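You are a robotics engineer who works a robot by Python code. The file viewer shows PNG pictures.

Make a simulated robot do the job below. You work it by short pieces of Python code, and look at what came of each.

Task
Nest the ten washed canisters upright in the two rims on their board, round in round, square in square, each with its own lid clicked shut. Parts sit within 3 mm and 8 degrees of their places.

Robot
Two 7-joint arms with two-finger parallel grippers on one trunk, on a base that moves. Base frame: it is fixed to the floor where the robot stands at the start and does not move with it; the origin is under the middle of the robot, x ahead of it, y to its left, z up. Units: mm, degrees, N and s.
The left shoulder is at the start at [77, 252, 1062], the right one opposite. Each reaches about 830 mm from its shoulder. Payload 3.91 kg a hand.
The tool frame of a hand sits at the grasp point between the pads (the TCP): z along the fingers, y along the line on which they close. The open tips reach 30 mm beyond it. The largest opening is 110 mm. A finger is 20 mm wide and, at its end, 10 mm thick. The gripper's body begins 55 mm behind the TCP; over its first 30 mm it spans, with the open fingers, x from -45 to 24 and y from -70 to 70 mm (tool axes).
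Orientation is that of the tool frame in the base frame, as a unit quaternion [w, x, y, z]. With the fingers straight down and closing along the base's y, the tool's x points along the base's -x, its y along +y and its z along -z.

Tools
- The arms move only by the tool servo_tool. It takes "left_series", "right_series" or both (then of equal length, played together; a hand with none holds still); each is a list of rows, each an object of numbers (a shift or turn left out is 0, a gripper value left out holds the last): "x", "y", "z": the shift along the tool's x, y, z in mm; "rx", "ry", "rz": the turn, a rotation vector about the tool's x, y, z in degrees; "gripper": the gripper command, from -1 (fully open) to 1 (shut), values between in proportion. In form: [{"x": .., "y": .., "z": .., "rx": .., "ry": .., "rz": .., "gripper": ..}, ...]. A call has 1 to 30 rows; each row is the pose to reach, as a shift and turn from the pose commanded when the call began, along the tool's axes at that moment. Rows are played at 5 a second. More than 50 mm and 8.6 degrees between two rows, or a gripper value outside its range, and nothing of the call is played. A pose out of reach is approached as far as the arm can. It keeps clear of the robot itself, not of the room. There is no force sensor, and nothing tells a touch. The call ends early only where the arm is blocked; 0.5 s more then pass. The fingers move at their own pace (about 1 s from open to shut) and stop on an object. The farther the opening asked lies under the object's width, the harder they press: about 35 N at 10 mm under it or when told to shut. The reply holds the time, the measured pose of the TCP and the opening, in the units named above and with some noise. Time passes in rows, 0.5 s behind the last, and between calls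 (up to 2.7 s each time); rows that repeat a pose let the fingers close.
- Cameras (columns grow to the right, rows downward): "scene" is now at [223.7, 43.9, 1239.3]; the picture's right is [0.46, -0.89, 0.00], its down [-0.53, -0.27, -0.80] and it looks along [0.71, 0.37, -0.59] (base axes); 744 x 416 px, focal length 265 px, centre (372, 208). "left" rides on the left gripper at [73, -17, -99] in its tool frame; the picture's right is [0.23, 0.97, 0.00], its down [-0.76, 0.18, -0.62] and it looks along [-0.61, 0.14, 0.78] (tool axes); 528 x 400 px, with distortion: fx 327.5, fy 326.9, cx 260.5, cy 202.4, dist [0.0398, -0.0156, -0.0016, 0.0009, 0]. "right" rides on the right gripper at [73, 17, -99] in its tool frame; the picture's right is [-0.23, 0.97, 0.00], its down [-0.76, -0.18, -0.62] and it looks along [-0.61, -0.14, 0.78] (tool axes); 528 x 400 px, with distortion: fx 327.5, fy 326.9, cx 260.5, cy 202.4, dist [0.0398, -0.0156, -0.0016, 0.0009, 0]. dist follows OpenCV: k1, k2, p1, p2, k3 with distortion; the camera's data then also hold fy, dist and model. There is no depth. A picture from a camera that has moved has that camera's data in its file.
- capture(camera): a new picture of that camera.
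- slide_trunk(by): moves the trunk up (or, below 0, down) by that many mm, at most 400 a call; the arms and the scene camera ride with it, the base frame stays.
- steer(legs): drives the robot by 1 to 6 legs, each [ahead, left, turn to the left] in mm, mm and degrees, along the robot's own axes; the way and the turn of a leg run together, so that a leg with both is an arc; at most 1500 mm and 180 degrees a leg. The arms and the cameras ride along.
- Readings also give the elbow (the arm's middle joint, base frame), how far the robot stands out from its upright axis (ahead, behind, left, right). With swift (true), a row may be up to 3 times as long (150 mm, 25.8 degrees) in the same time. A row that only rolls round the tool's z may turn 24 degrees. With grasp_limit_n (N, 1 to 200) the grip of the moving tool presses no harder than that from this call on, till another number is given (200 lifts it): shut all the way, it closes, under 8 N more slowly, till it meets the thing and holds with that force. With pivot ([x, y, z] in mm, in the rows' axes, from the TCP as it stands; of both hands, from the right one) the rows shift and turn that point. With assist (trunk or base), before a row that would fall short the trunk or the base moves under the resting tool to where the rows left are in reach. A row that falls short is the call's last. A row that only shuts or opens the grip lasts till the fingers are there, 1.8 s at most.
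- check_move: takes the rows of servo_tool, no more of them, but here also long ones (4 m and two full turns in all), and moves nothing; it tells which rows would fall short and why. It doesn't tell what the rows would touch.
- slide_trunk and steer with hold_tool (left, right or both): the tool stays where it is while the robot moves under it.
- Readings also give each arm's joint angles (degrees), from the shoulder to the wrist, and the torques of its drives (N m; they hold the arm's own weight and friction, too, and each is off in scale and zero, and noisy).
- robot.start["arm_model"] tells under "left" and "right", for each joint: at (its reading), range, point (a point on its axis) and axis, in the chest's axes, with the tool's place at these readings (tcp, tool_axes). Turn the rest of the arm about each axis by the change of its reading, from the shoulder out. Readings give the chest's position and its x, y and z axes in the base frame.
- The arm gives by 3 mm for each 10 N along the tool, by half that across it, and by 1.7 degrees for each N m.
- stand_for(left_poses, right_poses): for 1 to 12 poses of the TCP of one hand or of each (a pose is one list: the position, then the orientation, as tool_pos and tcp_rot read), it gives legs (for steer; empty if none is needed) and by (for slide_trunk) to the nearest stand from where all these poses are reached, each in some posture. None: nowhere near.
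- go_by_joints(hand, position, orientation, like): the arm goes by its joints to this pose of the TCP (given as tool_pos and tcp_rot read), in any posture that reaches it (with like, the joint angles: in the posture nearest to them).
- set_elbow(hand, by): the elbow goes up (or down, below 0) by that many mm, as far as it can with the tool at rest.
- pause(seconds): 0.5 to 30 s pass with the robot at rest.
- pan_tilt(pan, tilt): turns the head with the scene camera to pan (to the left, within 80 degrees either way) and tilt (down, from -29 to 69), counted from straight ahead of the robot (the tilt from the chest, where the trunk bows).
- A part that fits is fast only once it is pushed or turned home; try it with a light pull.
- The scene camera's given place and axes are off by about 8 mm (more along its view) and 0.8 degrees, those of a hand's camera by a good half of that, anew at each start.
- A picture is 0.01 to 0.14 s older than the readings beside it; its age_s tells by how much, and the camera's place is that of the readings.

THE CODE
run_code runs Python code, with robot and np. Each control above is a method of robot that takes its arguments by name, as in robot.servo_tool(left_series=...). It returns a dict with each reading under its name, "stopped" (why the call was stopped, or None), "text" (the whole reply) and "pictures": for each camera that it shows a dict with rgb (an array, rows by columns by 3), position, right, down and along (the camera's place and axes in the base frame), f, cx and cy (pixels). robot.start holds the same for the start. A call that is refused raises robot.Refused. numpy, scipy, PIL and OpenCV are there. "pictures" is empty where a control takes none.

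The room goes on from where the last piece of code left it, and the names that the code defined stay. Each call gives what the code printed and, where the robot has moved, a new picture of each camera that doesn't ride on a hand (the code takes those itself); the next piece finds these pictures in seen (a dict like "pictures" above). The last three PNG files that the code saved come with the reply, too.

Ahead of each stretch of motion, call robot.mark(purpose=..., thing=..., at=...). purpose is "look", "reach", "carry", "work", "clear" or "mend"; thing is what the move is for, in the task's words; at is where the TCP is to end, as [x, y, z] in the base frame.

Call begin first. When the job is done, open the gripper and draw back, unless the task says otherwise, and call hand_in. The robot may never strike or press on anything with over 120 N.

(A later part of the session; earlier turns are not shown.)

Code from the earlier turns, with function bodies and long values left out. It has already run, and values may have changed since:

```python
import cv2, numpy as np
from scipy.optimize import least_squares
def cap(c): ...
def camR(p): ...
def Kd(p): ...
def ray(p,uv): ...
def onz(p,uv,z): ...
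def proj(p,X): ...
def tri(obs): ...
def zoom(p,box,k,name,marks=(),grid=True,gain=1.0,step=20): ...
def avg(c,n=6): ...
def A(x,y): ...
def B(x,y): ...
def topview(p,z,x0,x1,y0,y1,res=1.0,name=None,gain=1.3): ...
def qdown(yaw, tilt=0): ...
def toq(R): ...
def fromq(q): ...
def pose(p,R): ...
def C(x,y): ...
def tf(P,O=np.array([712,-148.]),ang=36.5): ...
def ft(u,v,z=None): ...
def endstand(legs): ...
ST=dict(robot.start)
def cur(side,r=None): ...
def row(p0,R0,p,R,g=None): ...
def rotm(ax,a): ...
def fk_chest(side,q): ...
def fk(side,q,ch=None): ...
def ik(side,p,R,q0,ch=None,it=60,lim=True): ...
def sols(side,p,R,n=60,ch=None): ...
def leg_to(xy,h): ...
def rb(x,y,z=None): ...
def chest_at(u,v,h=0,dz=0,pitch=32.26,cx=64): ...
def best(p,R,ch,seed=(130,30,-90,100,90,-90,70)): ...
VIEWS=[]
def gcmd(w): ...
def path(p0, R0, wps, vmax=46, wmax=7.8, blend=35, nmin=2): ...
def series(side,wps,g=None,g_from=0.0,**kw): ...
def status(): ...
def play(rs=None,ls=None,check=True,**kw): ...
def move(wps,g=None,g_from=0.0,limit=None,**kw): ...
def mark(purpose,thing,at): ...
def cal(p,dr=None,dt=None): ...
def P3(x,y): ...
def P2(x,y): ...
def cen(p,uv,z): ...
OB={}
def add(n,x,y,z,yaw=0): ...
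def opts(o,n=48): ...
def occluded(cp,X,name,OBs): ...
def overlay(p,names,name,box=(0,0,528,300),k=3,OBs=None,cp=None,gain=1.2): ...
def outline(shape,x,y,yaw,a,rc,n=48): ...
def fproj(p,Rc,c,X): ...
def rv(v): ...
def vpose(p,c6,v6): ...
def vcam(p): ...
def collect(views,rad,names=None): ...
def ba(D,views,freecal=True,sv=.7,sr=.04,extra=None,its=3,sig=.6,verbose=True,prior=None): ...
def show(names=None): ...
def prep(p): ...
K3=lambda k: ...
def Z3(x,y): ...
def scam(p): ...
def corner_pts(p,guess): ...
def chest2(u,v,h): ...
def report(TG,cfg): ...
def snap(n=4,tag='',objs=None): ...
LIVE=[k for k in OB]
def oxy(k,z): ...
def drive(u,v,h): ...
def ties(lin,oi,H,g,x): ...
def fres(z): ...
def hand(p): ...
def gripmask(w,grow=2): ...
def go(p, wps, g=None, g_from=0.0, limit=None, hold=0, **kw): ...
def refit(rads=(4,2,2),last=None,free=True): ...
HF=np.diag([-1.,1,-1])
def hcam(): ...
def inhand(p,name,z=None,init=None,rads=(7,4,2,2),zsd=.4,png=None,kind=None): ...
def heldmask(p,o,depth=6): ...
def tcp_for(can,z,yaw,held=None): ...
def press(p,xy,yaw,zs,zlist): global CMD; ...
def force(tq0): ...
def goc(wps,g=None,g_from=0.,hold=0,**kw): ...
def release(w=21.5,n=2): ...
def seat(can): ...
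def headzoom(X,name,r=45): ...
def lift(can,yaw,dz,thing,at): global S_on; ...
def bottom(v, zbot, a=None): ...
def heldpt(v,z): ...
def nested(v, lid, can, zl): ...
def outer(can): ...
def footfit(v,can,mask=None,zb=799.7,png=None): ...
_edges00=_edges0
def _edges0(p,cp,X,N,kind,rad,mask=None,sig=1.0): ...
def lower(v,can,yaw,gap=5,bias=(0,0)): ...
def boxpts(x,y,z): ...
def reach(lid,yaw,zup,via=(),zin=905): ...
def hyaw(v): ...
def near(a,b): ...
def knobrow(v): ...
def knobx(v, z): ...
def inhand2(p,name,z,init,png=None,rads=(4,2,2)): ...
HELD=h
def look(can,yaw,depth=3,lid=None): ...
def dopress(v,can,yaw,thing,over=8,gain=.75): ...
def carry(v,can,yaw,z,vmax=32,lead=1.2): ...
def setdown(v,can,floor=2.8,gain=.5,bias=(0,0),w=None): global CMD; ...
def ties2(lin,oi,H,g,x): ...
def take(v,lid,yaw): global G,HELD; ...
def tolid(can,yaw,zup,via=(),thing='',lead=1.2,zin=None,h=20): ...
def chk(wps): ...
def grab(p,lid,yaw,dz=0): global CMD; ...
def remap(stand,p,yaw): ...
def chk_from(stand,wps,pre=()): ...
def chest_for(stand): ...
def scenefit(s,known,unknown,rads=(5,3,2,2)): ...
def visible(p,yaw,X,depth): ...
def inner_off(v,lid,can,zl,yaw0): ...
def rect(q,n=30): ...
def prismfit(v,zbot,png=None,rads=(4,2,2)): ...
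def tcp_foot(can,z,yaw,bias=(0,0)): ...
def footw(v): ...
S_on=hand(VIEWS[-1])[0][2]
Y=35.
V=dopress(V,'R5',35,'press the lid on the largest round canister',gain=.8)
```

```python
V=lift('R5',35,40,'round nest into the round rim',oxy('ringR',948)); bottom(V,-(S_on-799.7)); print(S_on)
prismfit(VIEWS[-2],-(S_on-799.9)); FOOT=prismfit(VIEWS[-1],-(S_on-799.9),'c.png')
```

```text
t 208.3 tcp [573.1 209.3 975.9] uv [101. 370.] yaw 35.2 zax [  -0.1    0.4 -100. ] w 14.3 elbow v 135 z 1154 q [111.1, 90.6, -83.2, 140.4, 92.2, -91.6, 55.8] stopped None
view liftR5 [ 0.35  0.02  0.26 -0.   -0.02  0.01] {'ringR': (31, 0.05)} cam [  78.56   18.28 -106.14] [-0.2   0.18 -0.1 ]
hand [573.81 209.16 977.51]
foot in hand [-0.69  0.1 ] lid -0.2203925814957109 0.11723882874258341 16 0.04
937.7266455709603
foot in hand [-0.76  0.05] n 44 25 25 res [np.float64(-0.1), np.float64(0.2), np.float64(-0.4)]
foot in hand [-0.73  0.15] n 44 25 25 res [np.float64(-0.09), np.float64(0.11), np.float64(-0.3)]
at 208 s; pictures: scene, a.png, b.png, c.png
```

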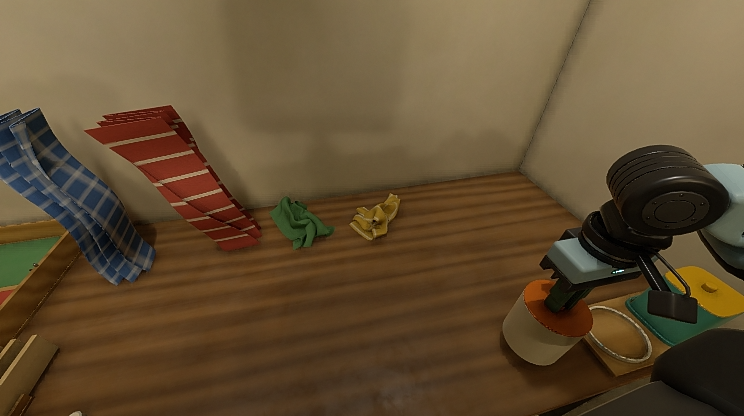

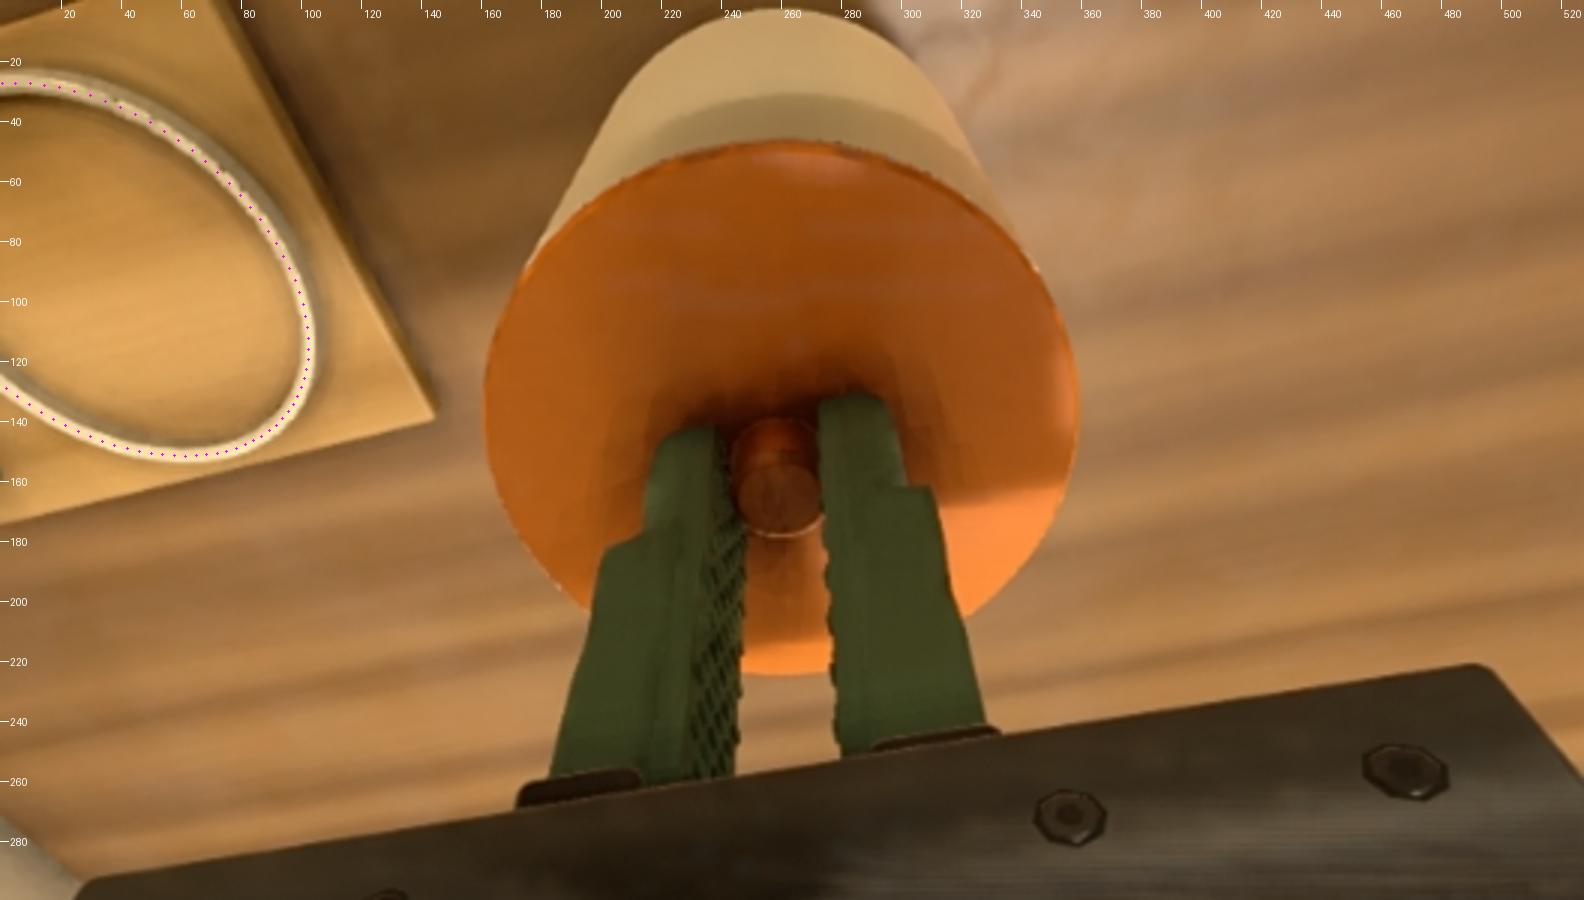

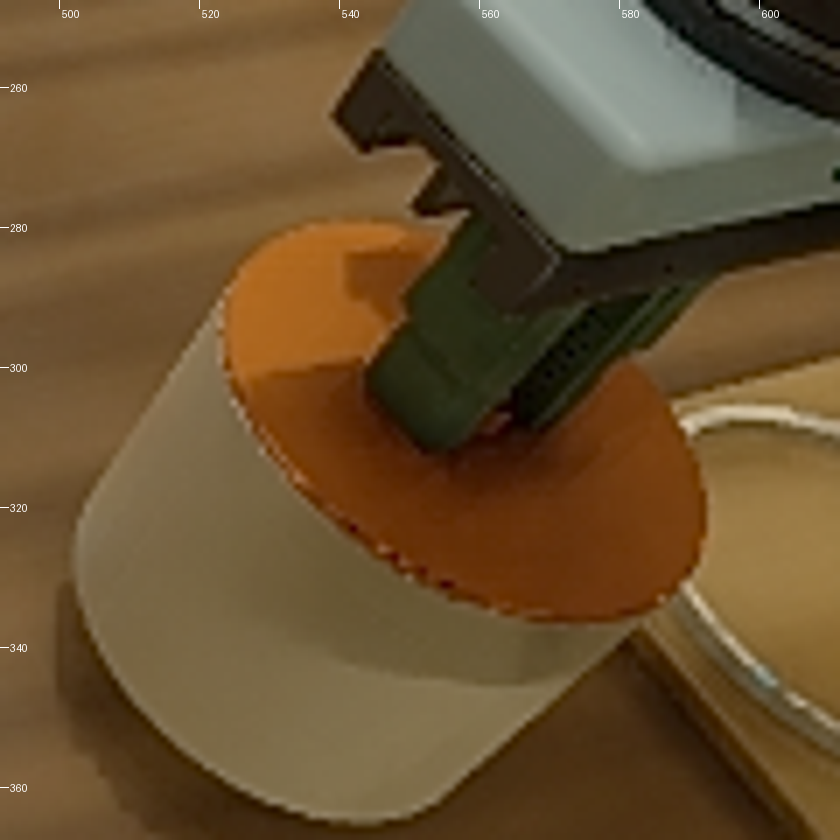

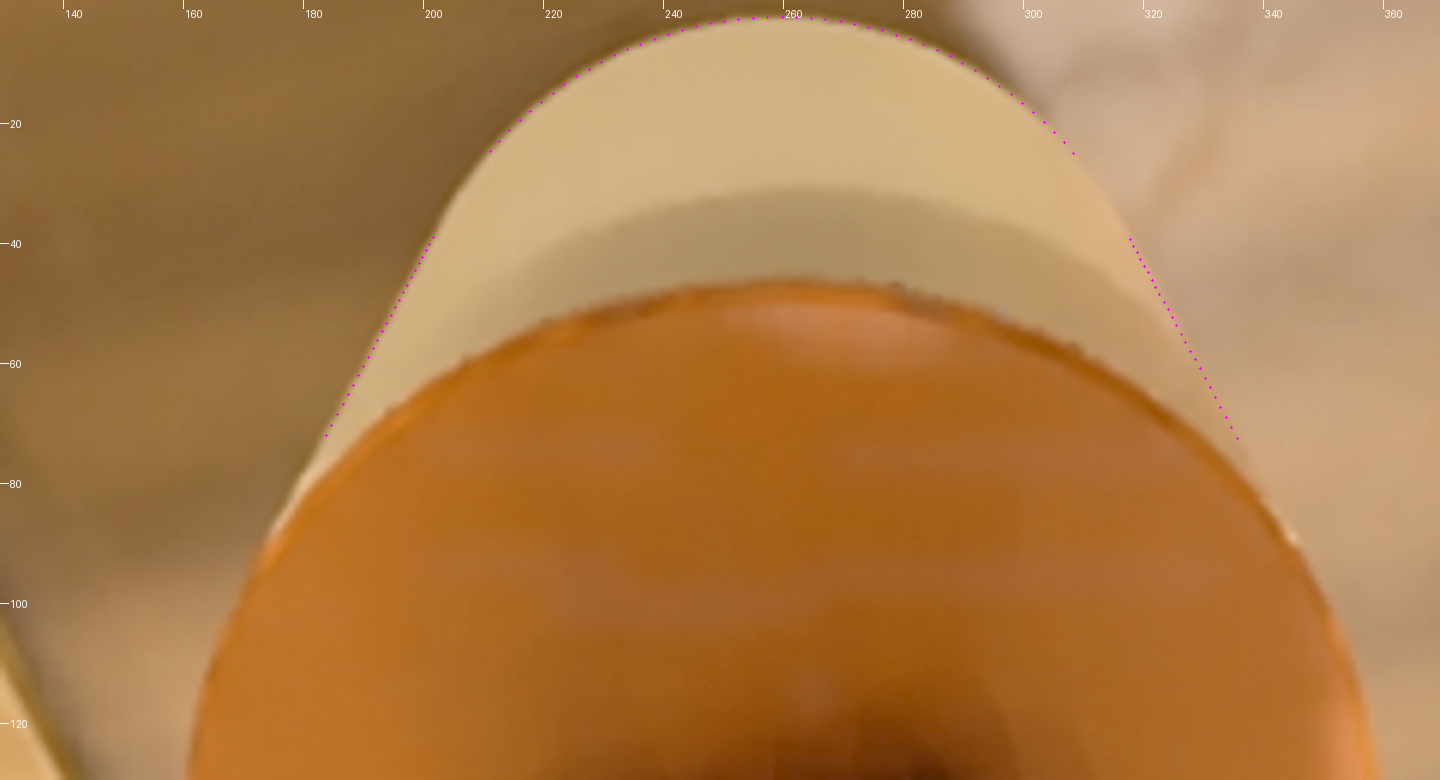

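```python
LIVE.remove('ringS'); t=tcp_foot('ringR',S_on+18.6+7,35)
go(V,[(t+ft(4,32,14)-ft(0,0,0),qdown(35)),(t,qdown(35))],vmax=30,blend=40)
V=snap(tag='overringR'); heldmask(V,HELD,106); refit(); FOOT=prismfit(V,-(S_on-799.9)); f=footw(V); print(hand(V)[0],f,tf(f)-tf(oxy('ringR',0)))
def ringzoom(V,k,name):
    o=OB[k]; cp=vcam(V); zoom(V,(170,0,350,110),8,name,marks=[proj(cp,opts(dict(o,a=o['a']-2),192)[0]),proj(cp,opts(dict(o,a=o['a']+2),192)[0])],gain=1.3)
ringzoom(V,'ringR','a.png'); overlay(V,['ringR','ringS','SL5@'],'c.png'); headzoom(oxy('ringR',840),'b.png',60)
```

```text
t 210.4 tcp [663.2  49.9 962.8] uv [ 78. 188.] yaw 34.6 zax [   0.1   -0.2 -100. ] w 14.3 elbow v 141 z 1160 q [115.0, 111.8, -90.8, 122.0, 89.5, -89.5, 16.6] stopped None
view overringR [0. 0. 0. 0. 0. 0.] {} cam [  78.56   18.28 -106.14] [-0.2   0.18 -0.1 ]
foot in hand [-0.71  0.14] n 44 24 19 res [np.float64(-0.01), np.float64(-0.01), np.float64(-0.31)]
[662.8   49.6  963.32] [662.25  49.3  825.5 ] [-0.83 -0.47]
at 210 s; pictures: scene, a.png, c.png, b.png
```

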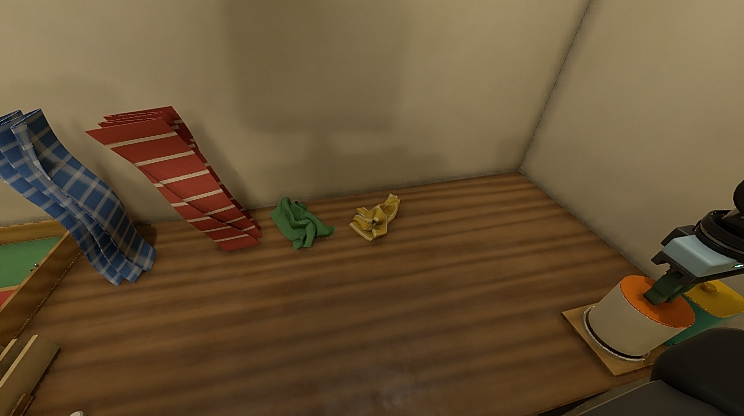

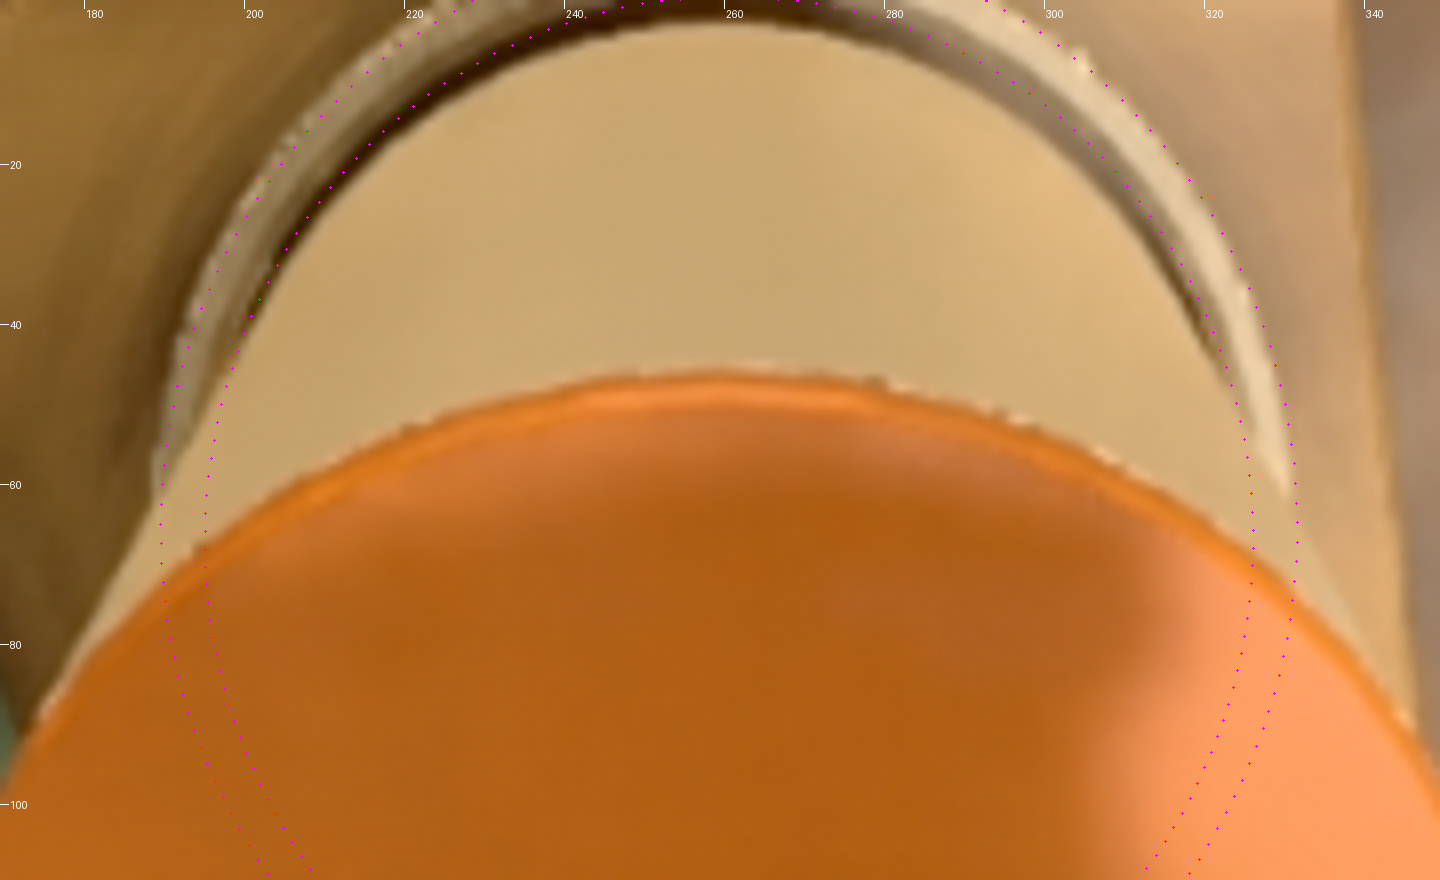

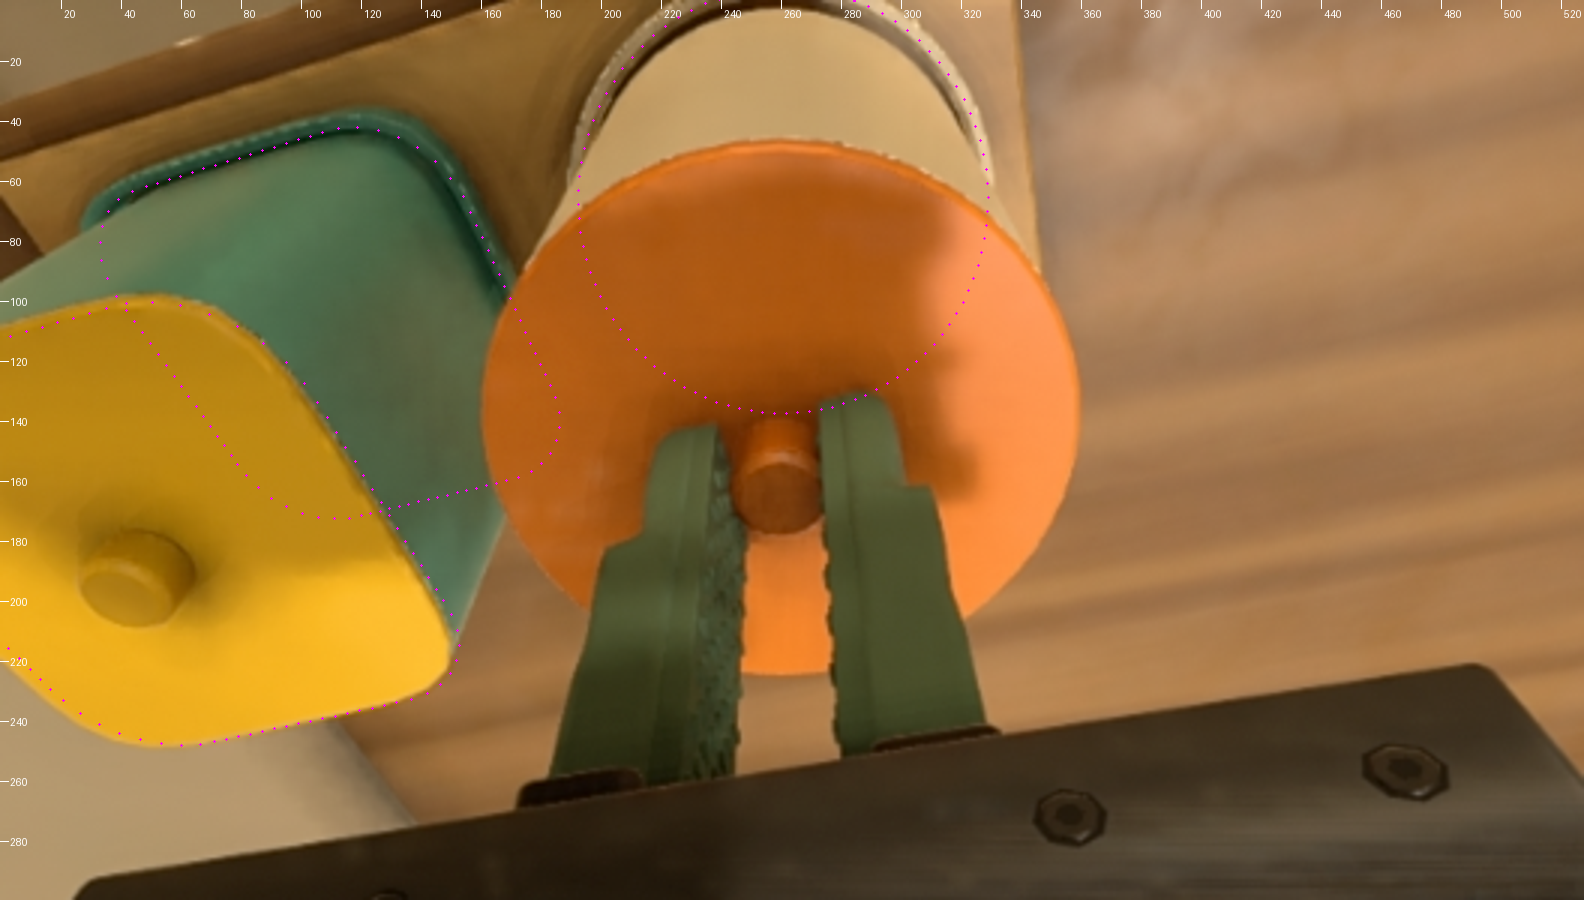

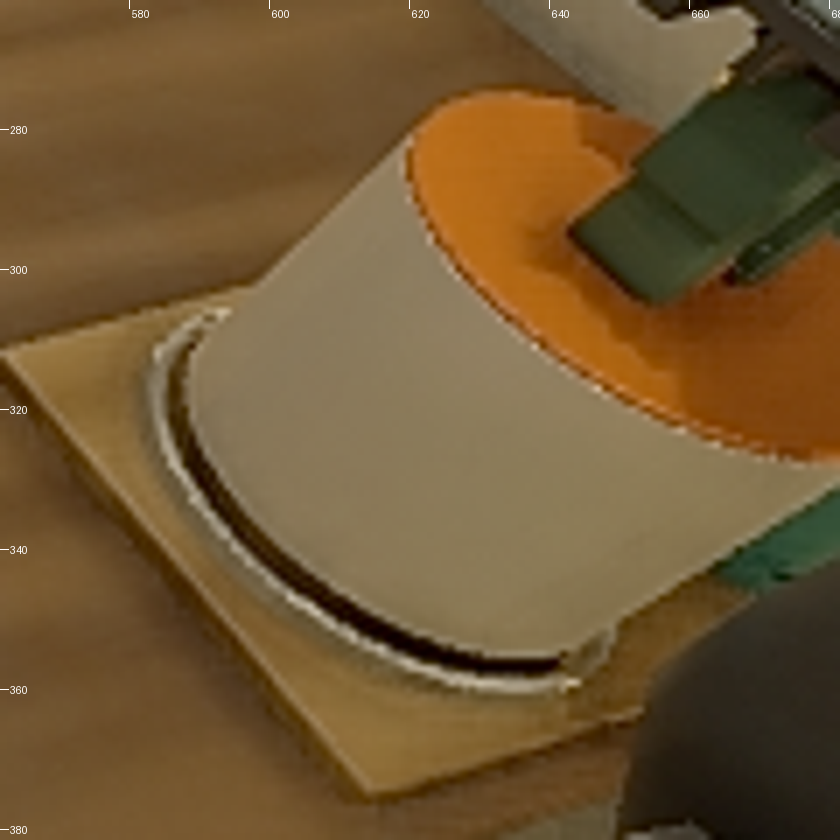

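```python
p0,R0=hand(V); d=ft(-.3,0,0)-ft(0,0,0)
rs=[row(p0,R0,p0+d+[0,0,-2],R0),row(p0,R0,p0+d+[0,0,-7],R0),row(p0,R0,p0+d+[0,0,-12.],R0)]
tq0=np.array(ST['right_joint torques']); play(rs); print(force(tq0))
V=snap(tag='inringR'); heldmask(V,HELD,106); refit(); FOOT=prismfit(V,-(S_on-799.9)); f=footw(V); print(hand(V)[0],f,tf(f)-tf(oxy('ringR',0)))
ringzoom(V,'ringR','a.png'); overlay(V,['ringR','ringS','SL5@'],'c.png'); headzoom(oxy('ringR',840),'b.png',60)
```

```text
t 211.5 tcp [662.7  50.4 950.2] uv [ 78. 189.] yaw 34.6 zax [   0.3   -0.3 -100. ] w 14.3 elbow v 139 z 1158 q [114.0, 111.9, -92.4, 122.0, 88.4, -87.1, 16.6] stopped None
[-1.7  -0.58  2.67]
view inringR [0. 0. 0. 0. 0. 0.] {} cam [  78.56   18.28 -106.14] [-0.2   0.18 -0.1 ]
foot in hand [-0.39 -0.03] n 40 24 20 res [np.float64(-0.17), np.float64(0.26), np.float64(-0.44)]
[662.41  49.86 950.54] [662.26  49.3  812.71] [-0.82 -0.48]
at 211 s; pictures: scene, a.png, c.png, b.png
```

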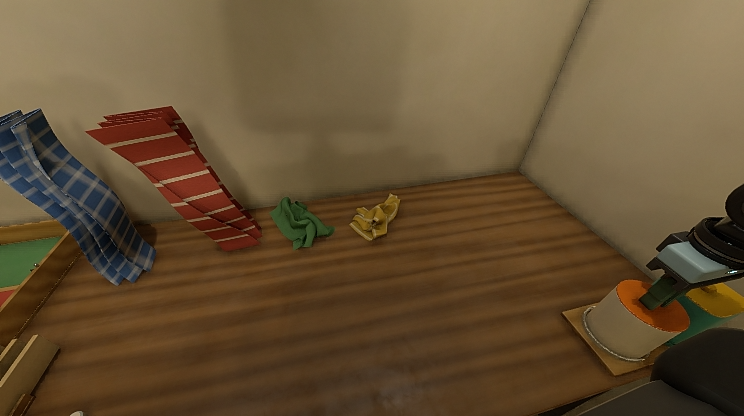

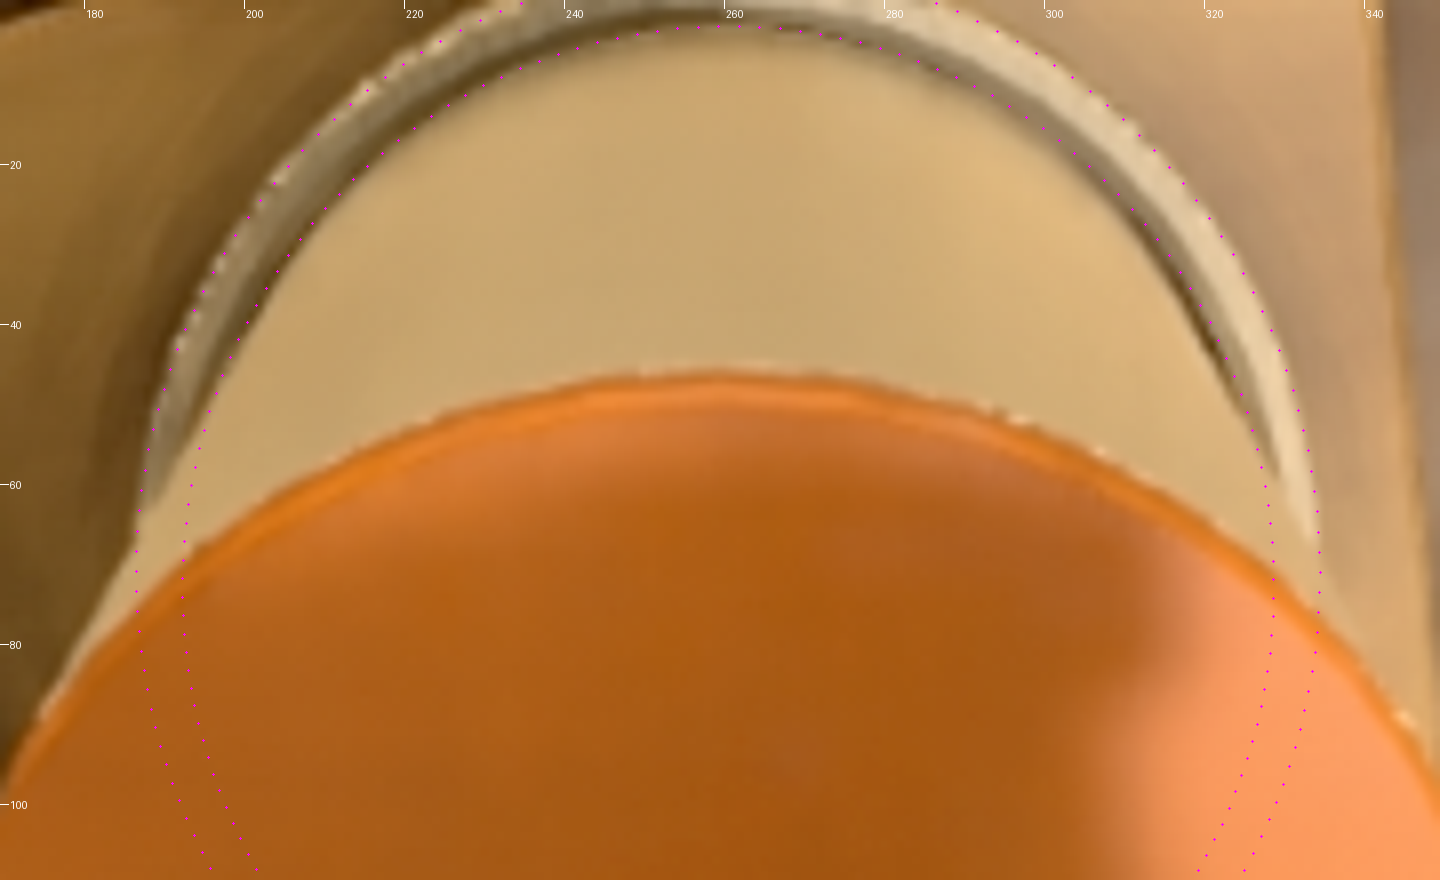

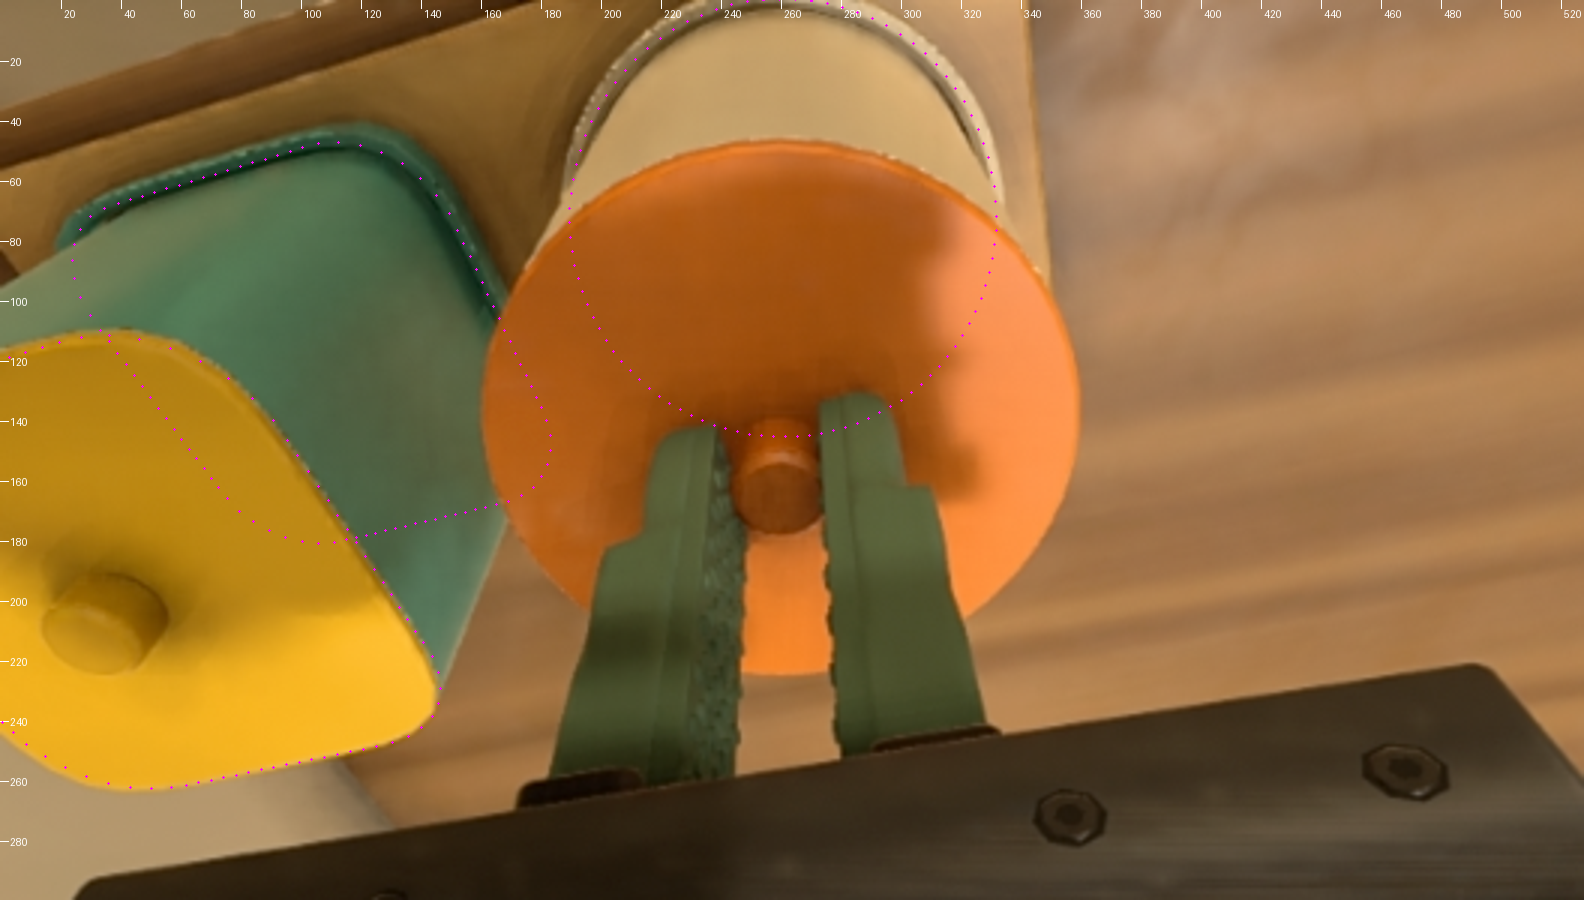

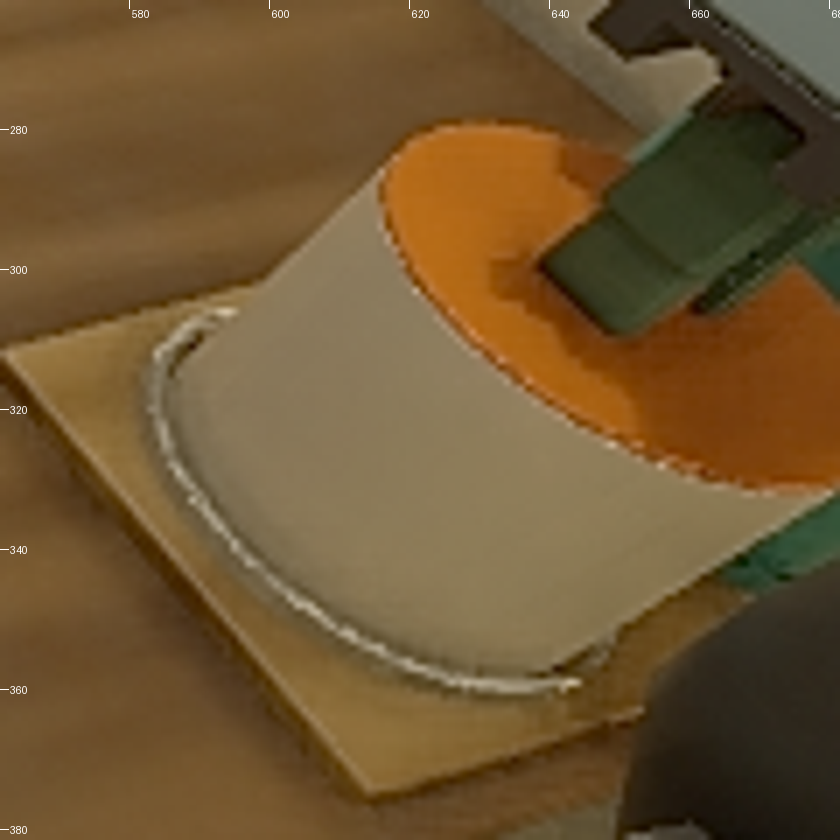

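```python
p0,R0=hand(V); d=ft(0,.3,0)-ft(0,0,0); t=p0+d; t[2]=S_on+10.4-1.4
rs=[row(p0,R0,p0+d+[0,0,-1.5],R0),row(p0,R0,t,R0)]; rs+=[rs[-1],dict(rs[-1],gripper=gcmd(26))]
play(rs); CMD=(t,R0)
V=snap(tag='setR5'); heldmask(V,HELD,106); refit(); print(hand(V)[0],hyaw(V)); h=inhand2(V,'RL5',915.5-hand(V)[0][2],dict(x=HELD['x'],y=HELD['y'],yaw=0)); q=prismfit(V,810.4-hand(V)[0][2])
p,R=hand(V); f=p+R.apply(HF@np.r_[q,810.4-p[2]]); print('foot',tf(f)-tf(oxy('ringR',0)),'lid',tf(p+R.apply(HF@np.r_[h['x'],h['y'],h['z']]))-tf(oxy('ringR',0)))
overlay(V,['ringR','ringS','SL5@'],'c.png'); headzoom(oxy('ringR',840),'b.png',60)
```

```text
t 212.8 tcp [662.3  50.1 949. ] uv [ 78. 189.] yaw 35.0 zax [   0.2    0.1 -100. ] w 26.5 elbow v 139 z 1158 q [113.7, 111.9, -92.5, 122.0, 88.4, -86.7, 16.2] stopped None
view setR5 [0. 0. 0. 0. 0. 0.] {} cam [  78.56   18.28 -106.14] [-0.2   0.18 -0.1 ]
[661.88  49.71 948.43] 35.0192464126843
in hand RL5 [-0.16  0.04 -0.  ] n 70 mad 0.91
foot in hand [-1.4   1.53] n 34 24 23 res [np.float64(-0.5), np.float64(0.41), np.float64(-0.99)]
foot [-2.35  1.5 ] lid [-1.08  0.1 ]
at 213 s; pictures: scene, c.png, b.png
```

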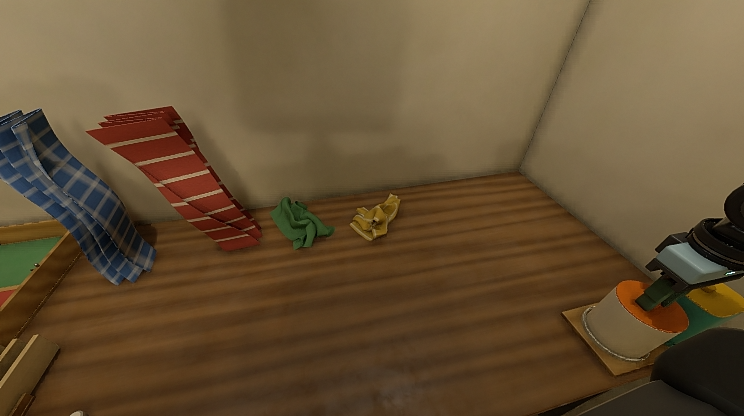

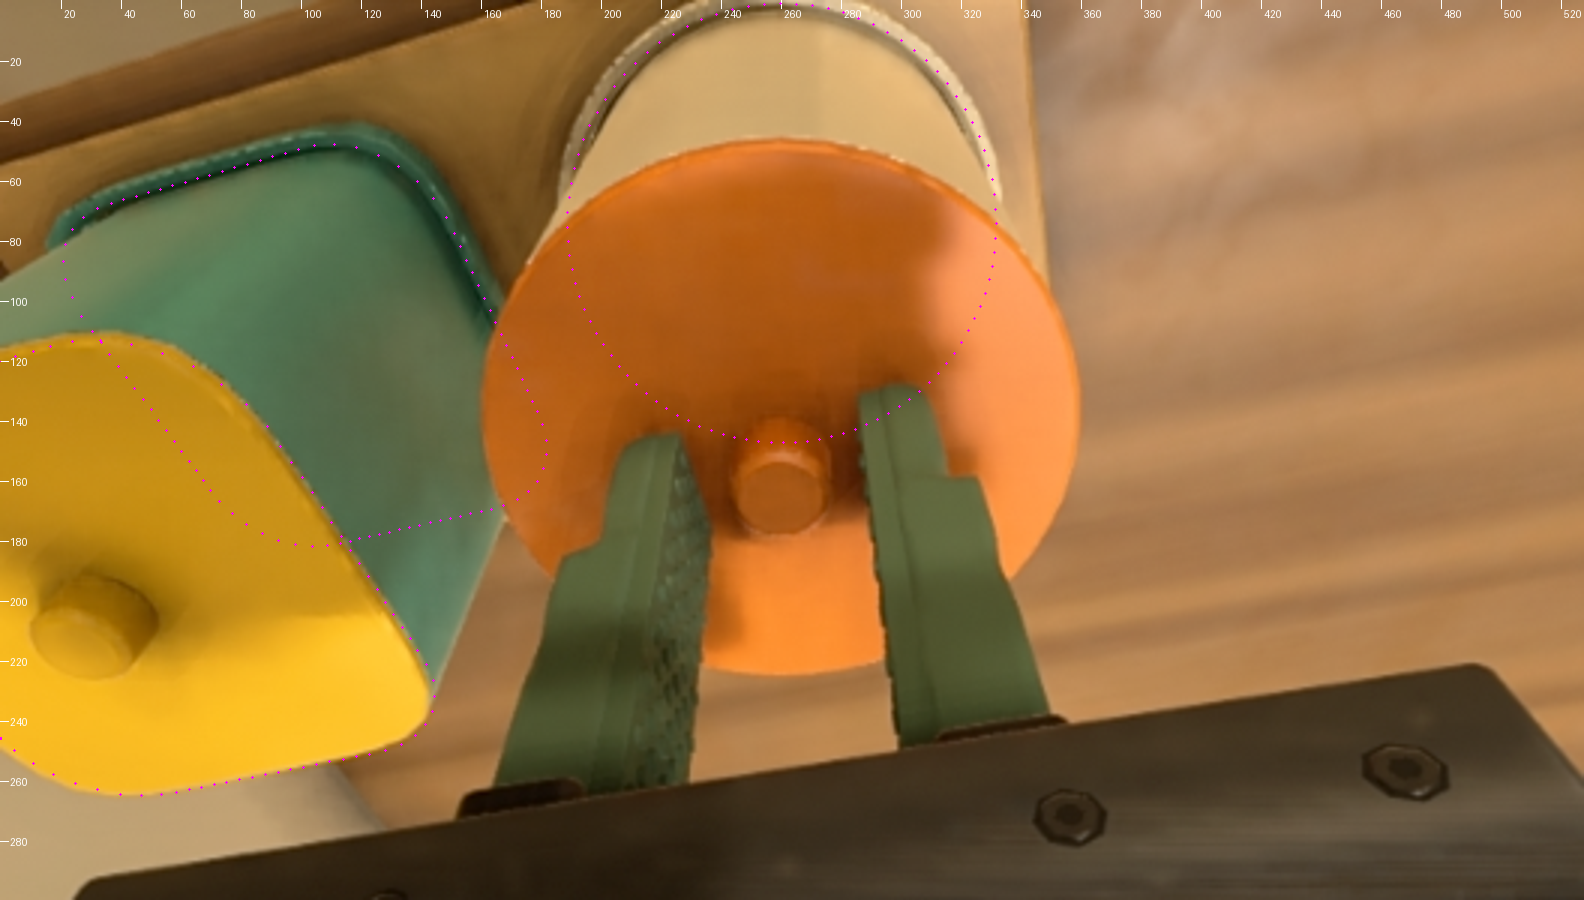

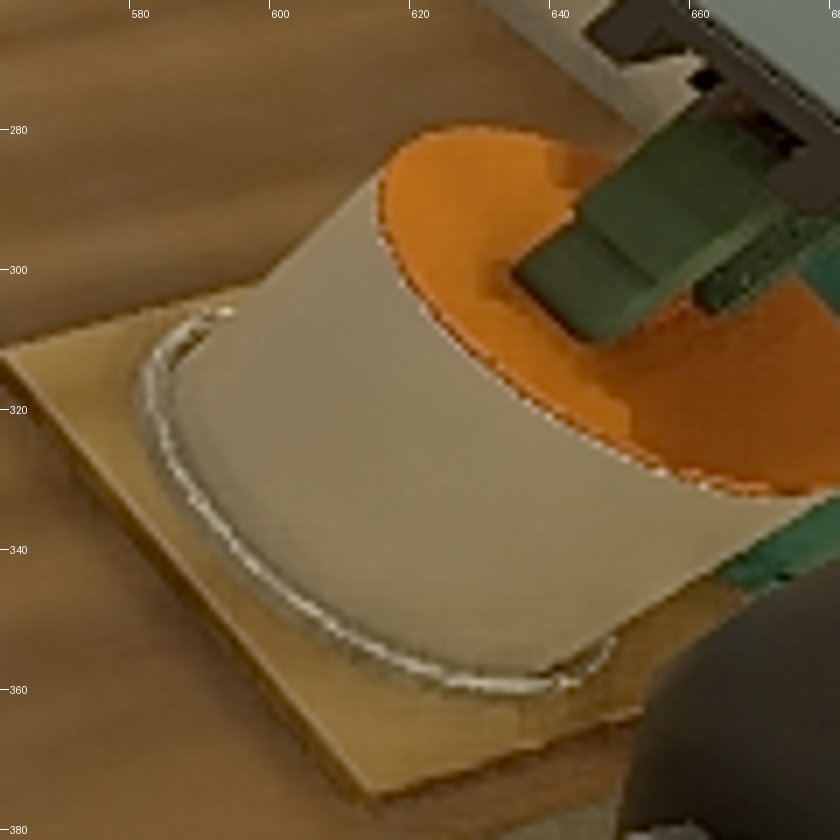

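```python
tgt=ft(45,205,1085); mark('clear','round nest in its rim',tgt)
goc([(np.r_[CMD[0][:2],1020],CMD[1]),(tgt,qdown(33))],g=-1.0,g_from=.25,vmax=36,hold=1)
OB['RL5@']=dict(OB['RL5'],x=OB['ringR']['x']-.4,y=OB['ringR']['y']-.2,z=915.5,a=46.9)
V=snap(6,tag='final',objs=[]); overlay(V,['SL5@','RL5@','ringR','ringS'],'a.png'); 
s=avg('scene',6); zoom(s,(540,240,744,400),6,'b.png',gain=1.4)
```

```text
t 214.8 tcp [ 625.1   42.  1084.1] uv [ 43. 204.] yaw 33.2 zax [   0.2   -0.1 -100. ] w 110.0 elbow v 145 z 1184 q [108.0, 115.2, -62.0, 124.8, 105.1, -105.8, 20.2] stopped None
at 215 s; pictures: scene, a.png, b.png
```

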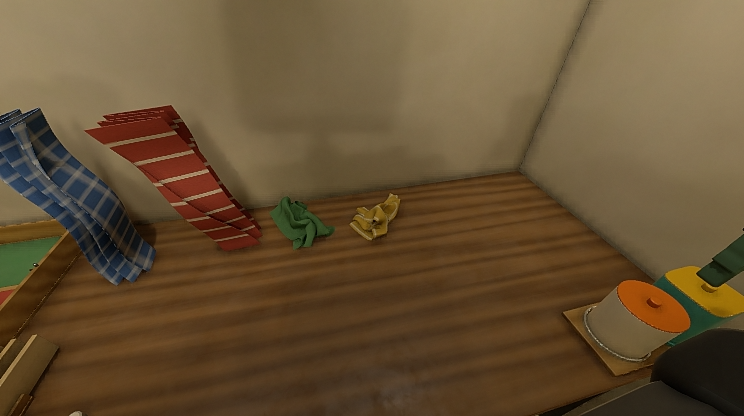

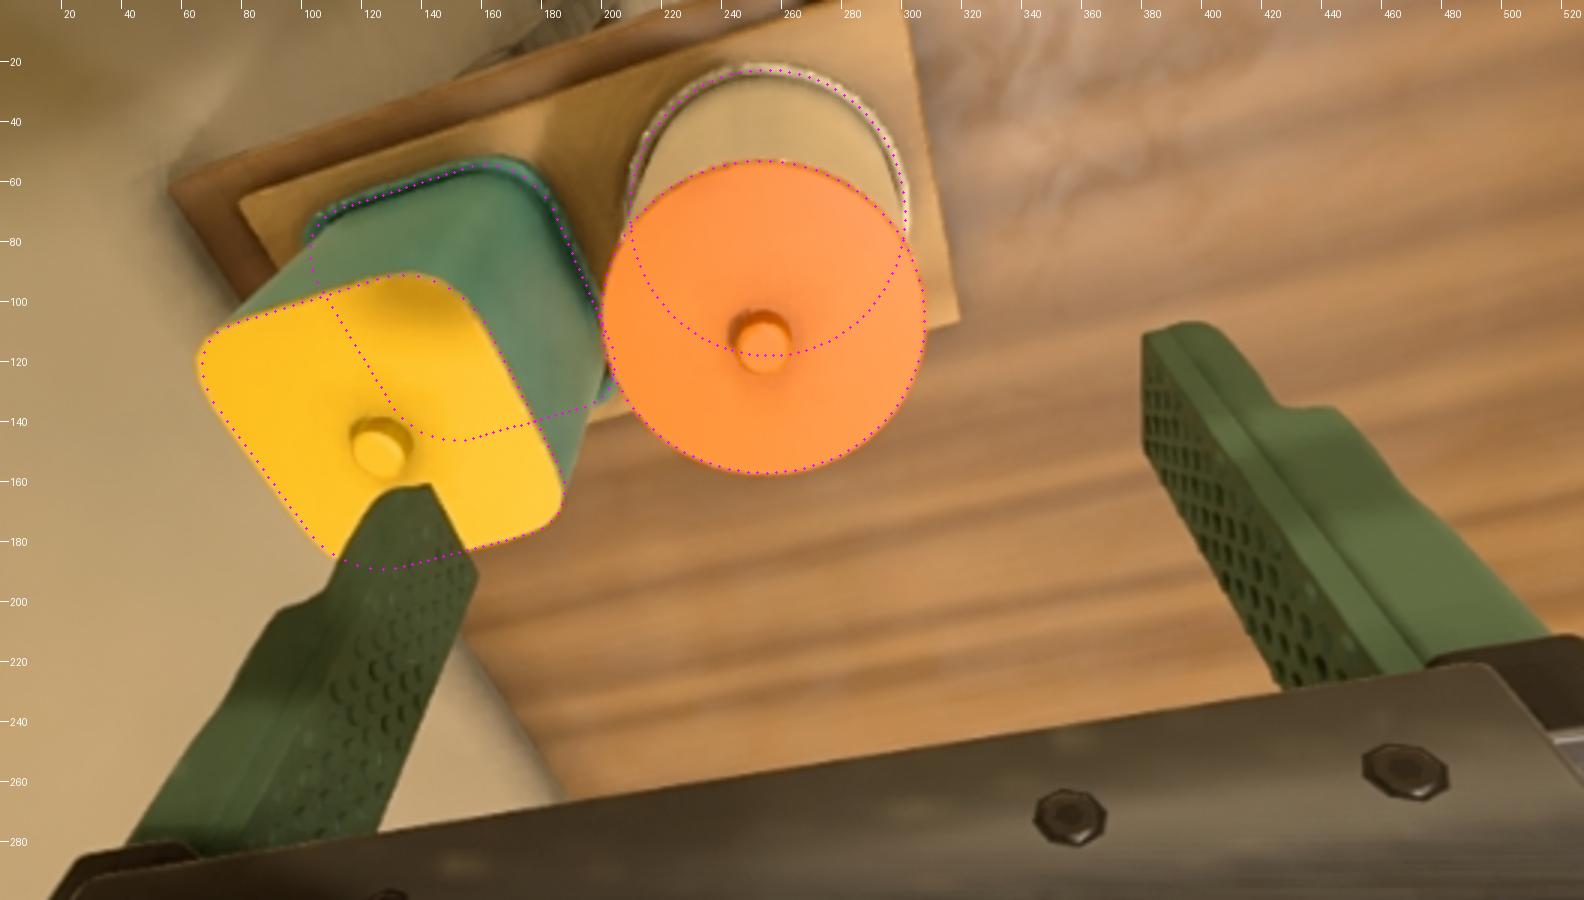

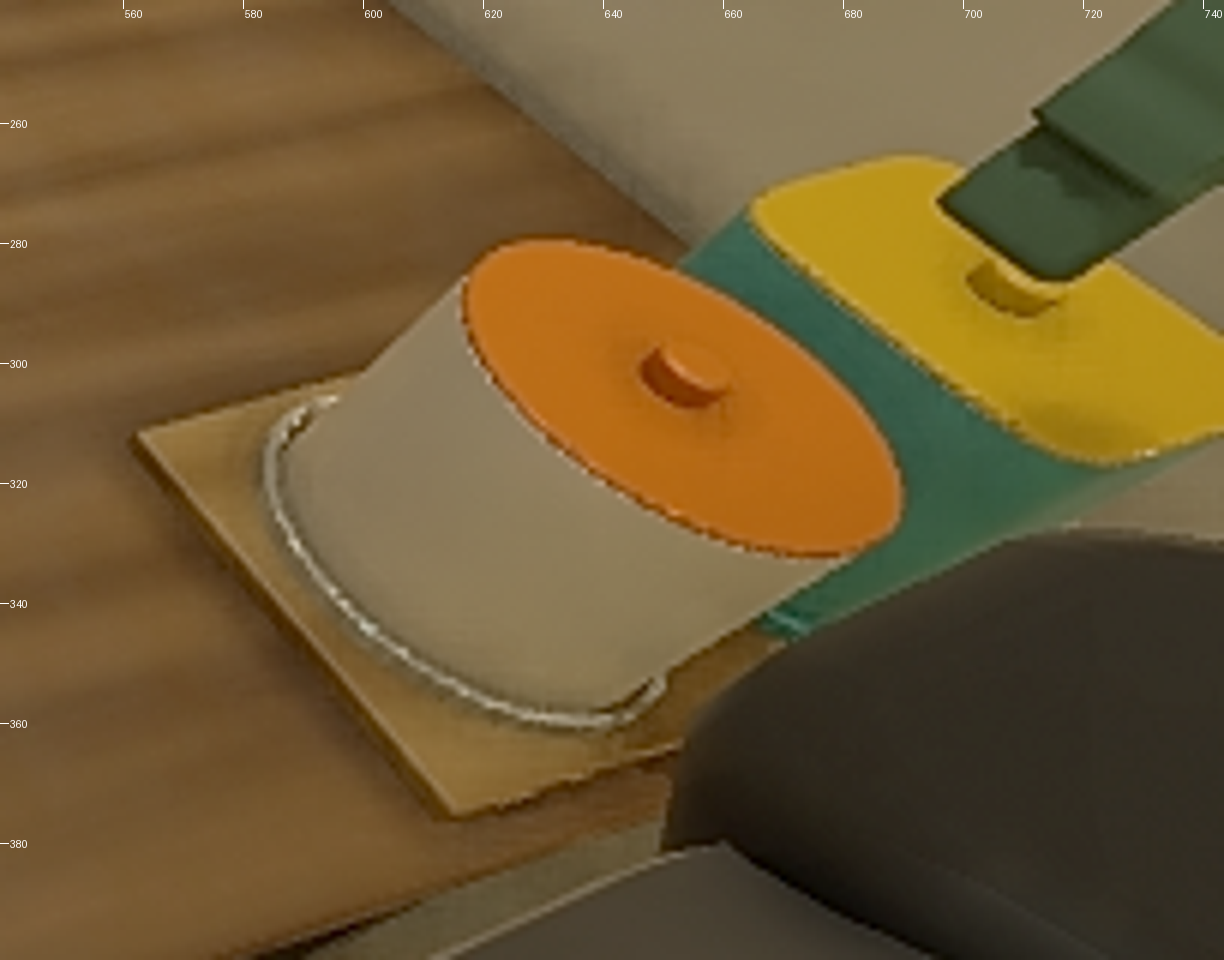

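```python
cp=vcam(V); Rc=camR(cp); m=gripmask(110)
for lid,ring in (('RL5@','ringR'),('SL5@','ringS')):
    o=dict(OB[lid])
    for rad in (3,2,2):
        X,N=opts(o,96); dz=np.where((N[:,:2]*(cp['position']-X)[:,:2]).sum(1)>0,-2.,-.3); X[:,2]+=dz; e,n,ok=_edges00(V,cp,X,N,'lid',rad,m)
        def f(q):
            P,_=outline(o['shape'],q[0],q[1],q[2],o['a'],o['rc'],96)
            return np.r_[((fproj(cp,Rc,cp['position'],np.c_[P,q[3]+dz])-e)*n).sum(1)[ok],(q[2]-o['yaw'])*(.01 if o['shape']=='S' else 10),(q[3]-915.5)/.7]
        s=least_squares(f,[o['x'],o['y'],o['yaw'],o['z']],loss='soft_l1',f_scale=.5); o.update(zip(['x','y','yaw','z'],s.x))
    print(lid,'offset from rim',(s.x[:2]-oxy(ring,0)[:2]).round(1),'top z %.1f'%s.x[3],'yaw diff %.1f'%(s.x[2]-OB[ring]['yaw']) if lid[0]=='S' else '',ok.sum())
from PIL import Image
a=robot.start['pictures']['scene']['rgb']; b=avg('scene',4)['rgb']
Image.fromarray(np.vstack([a,b])).resize((1488,1664),Image.LANCZOS).save('a.png')
Image.fromarray(avg('left',4)['rgb']).resize((1056,800)).save('b.png')
```

```text
RL5@ offset from rim [-0.9 -0.1] top z 917.5  95
SL5@ offset from rim [-0.1 -1. ] top z 916.4 yaw diff 0.3 78
at 215 s; pictures: a.png, b.png
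```

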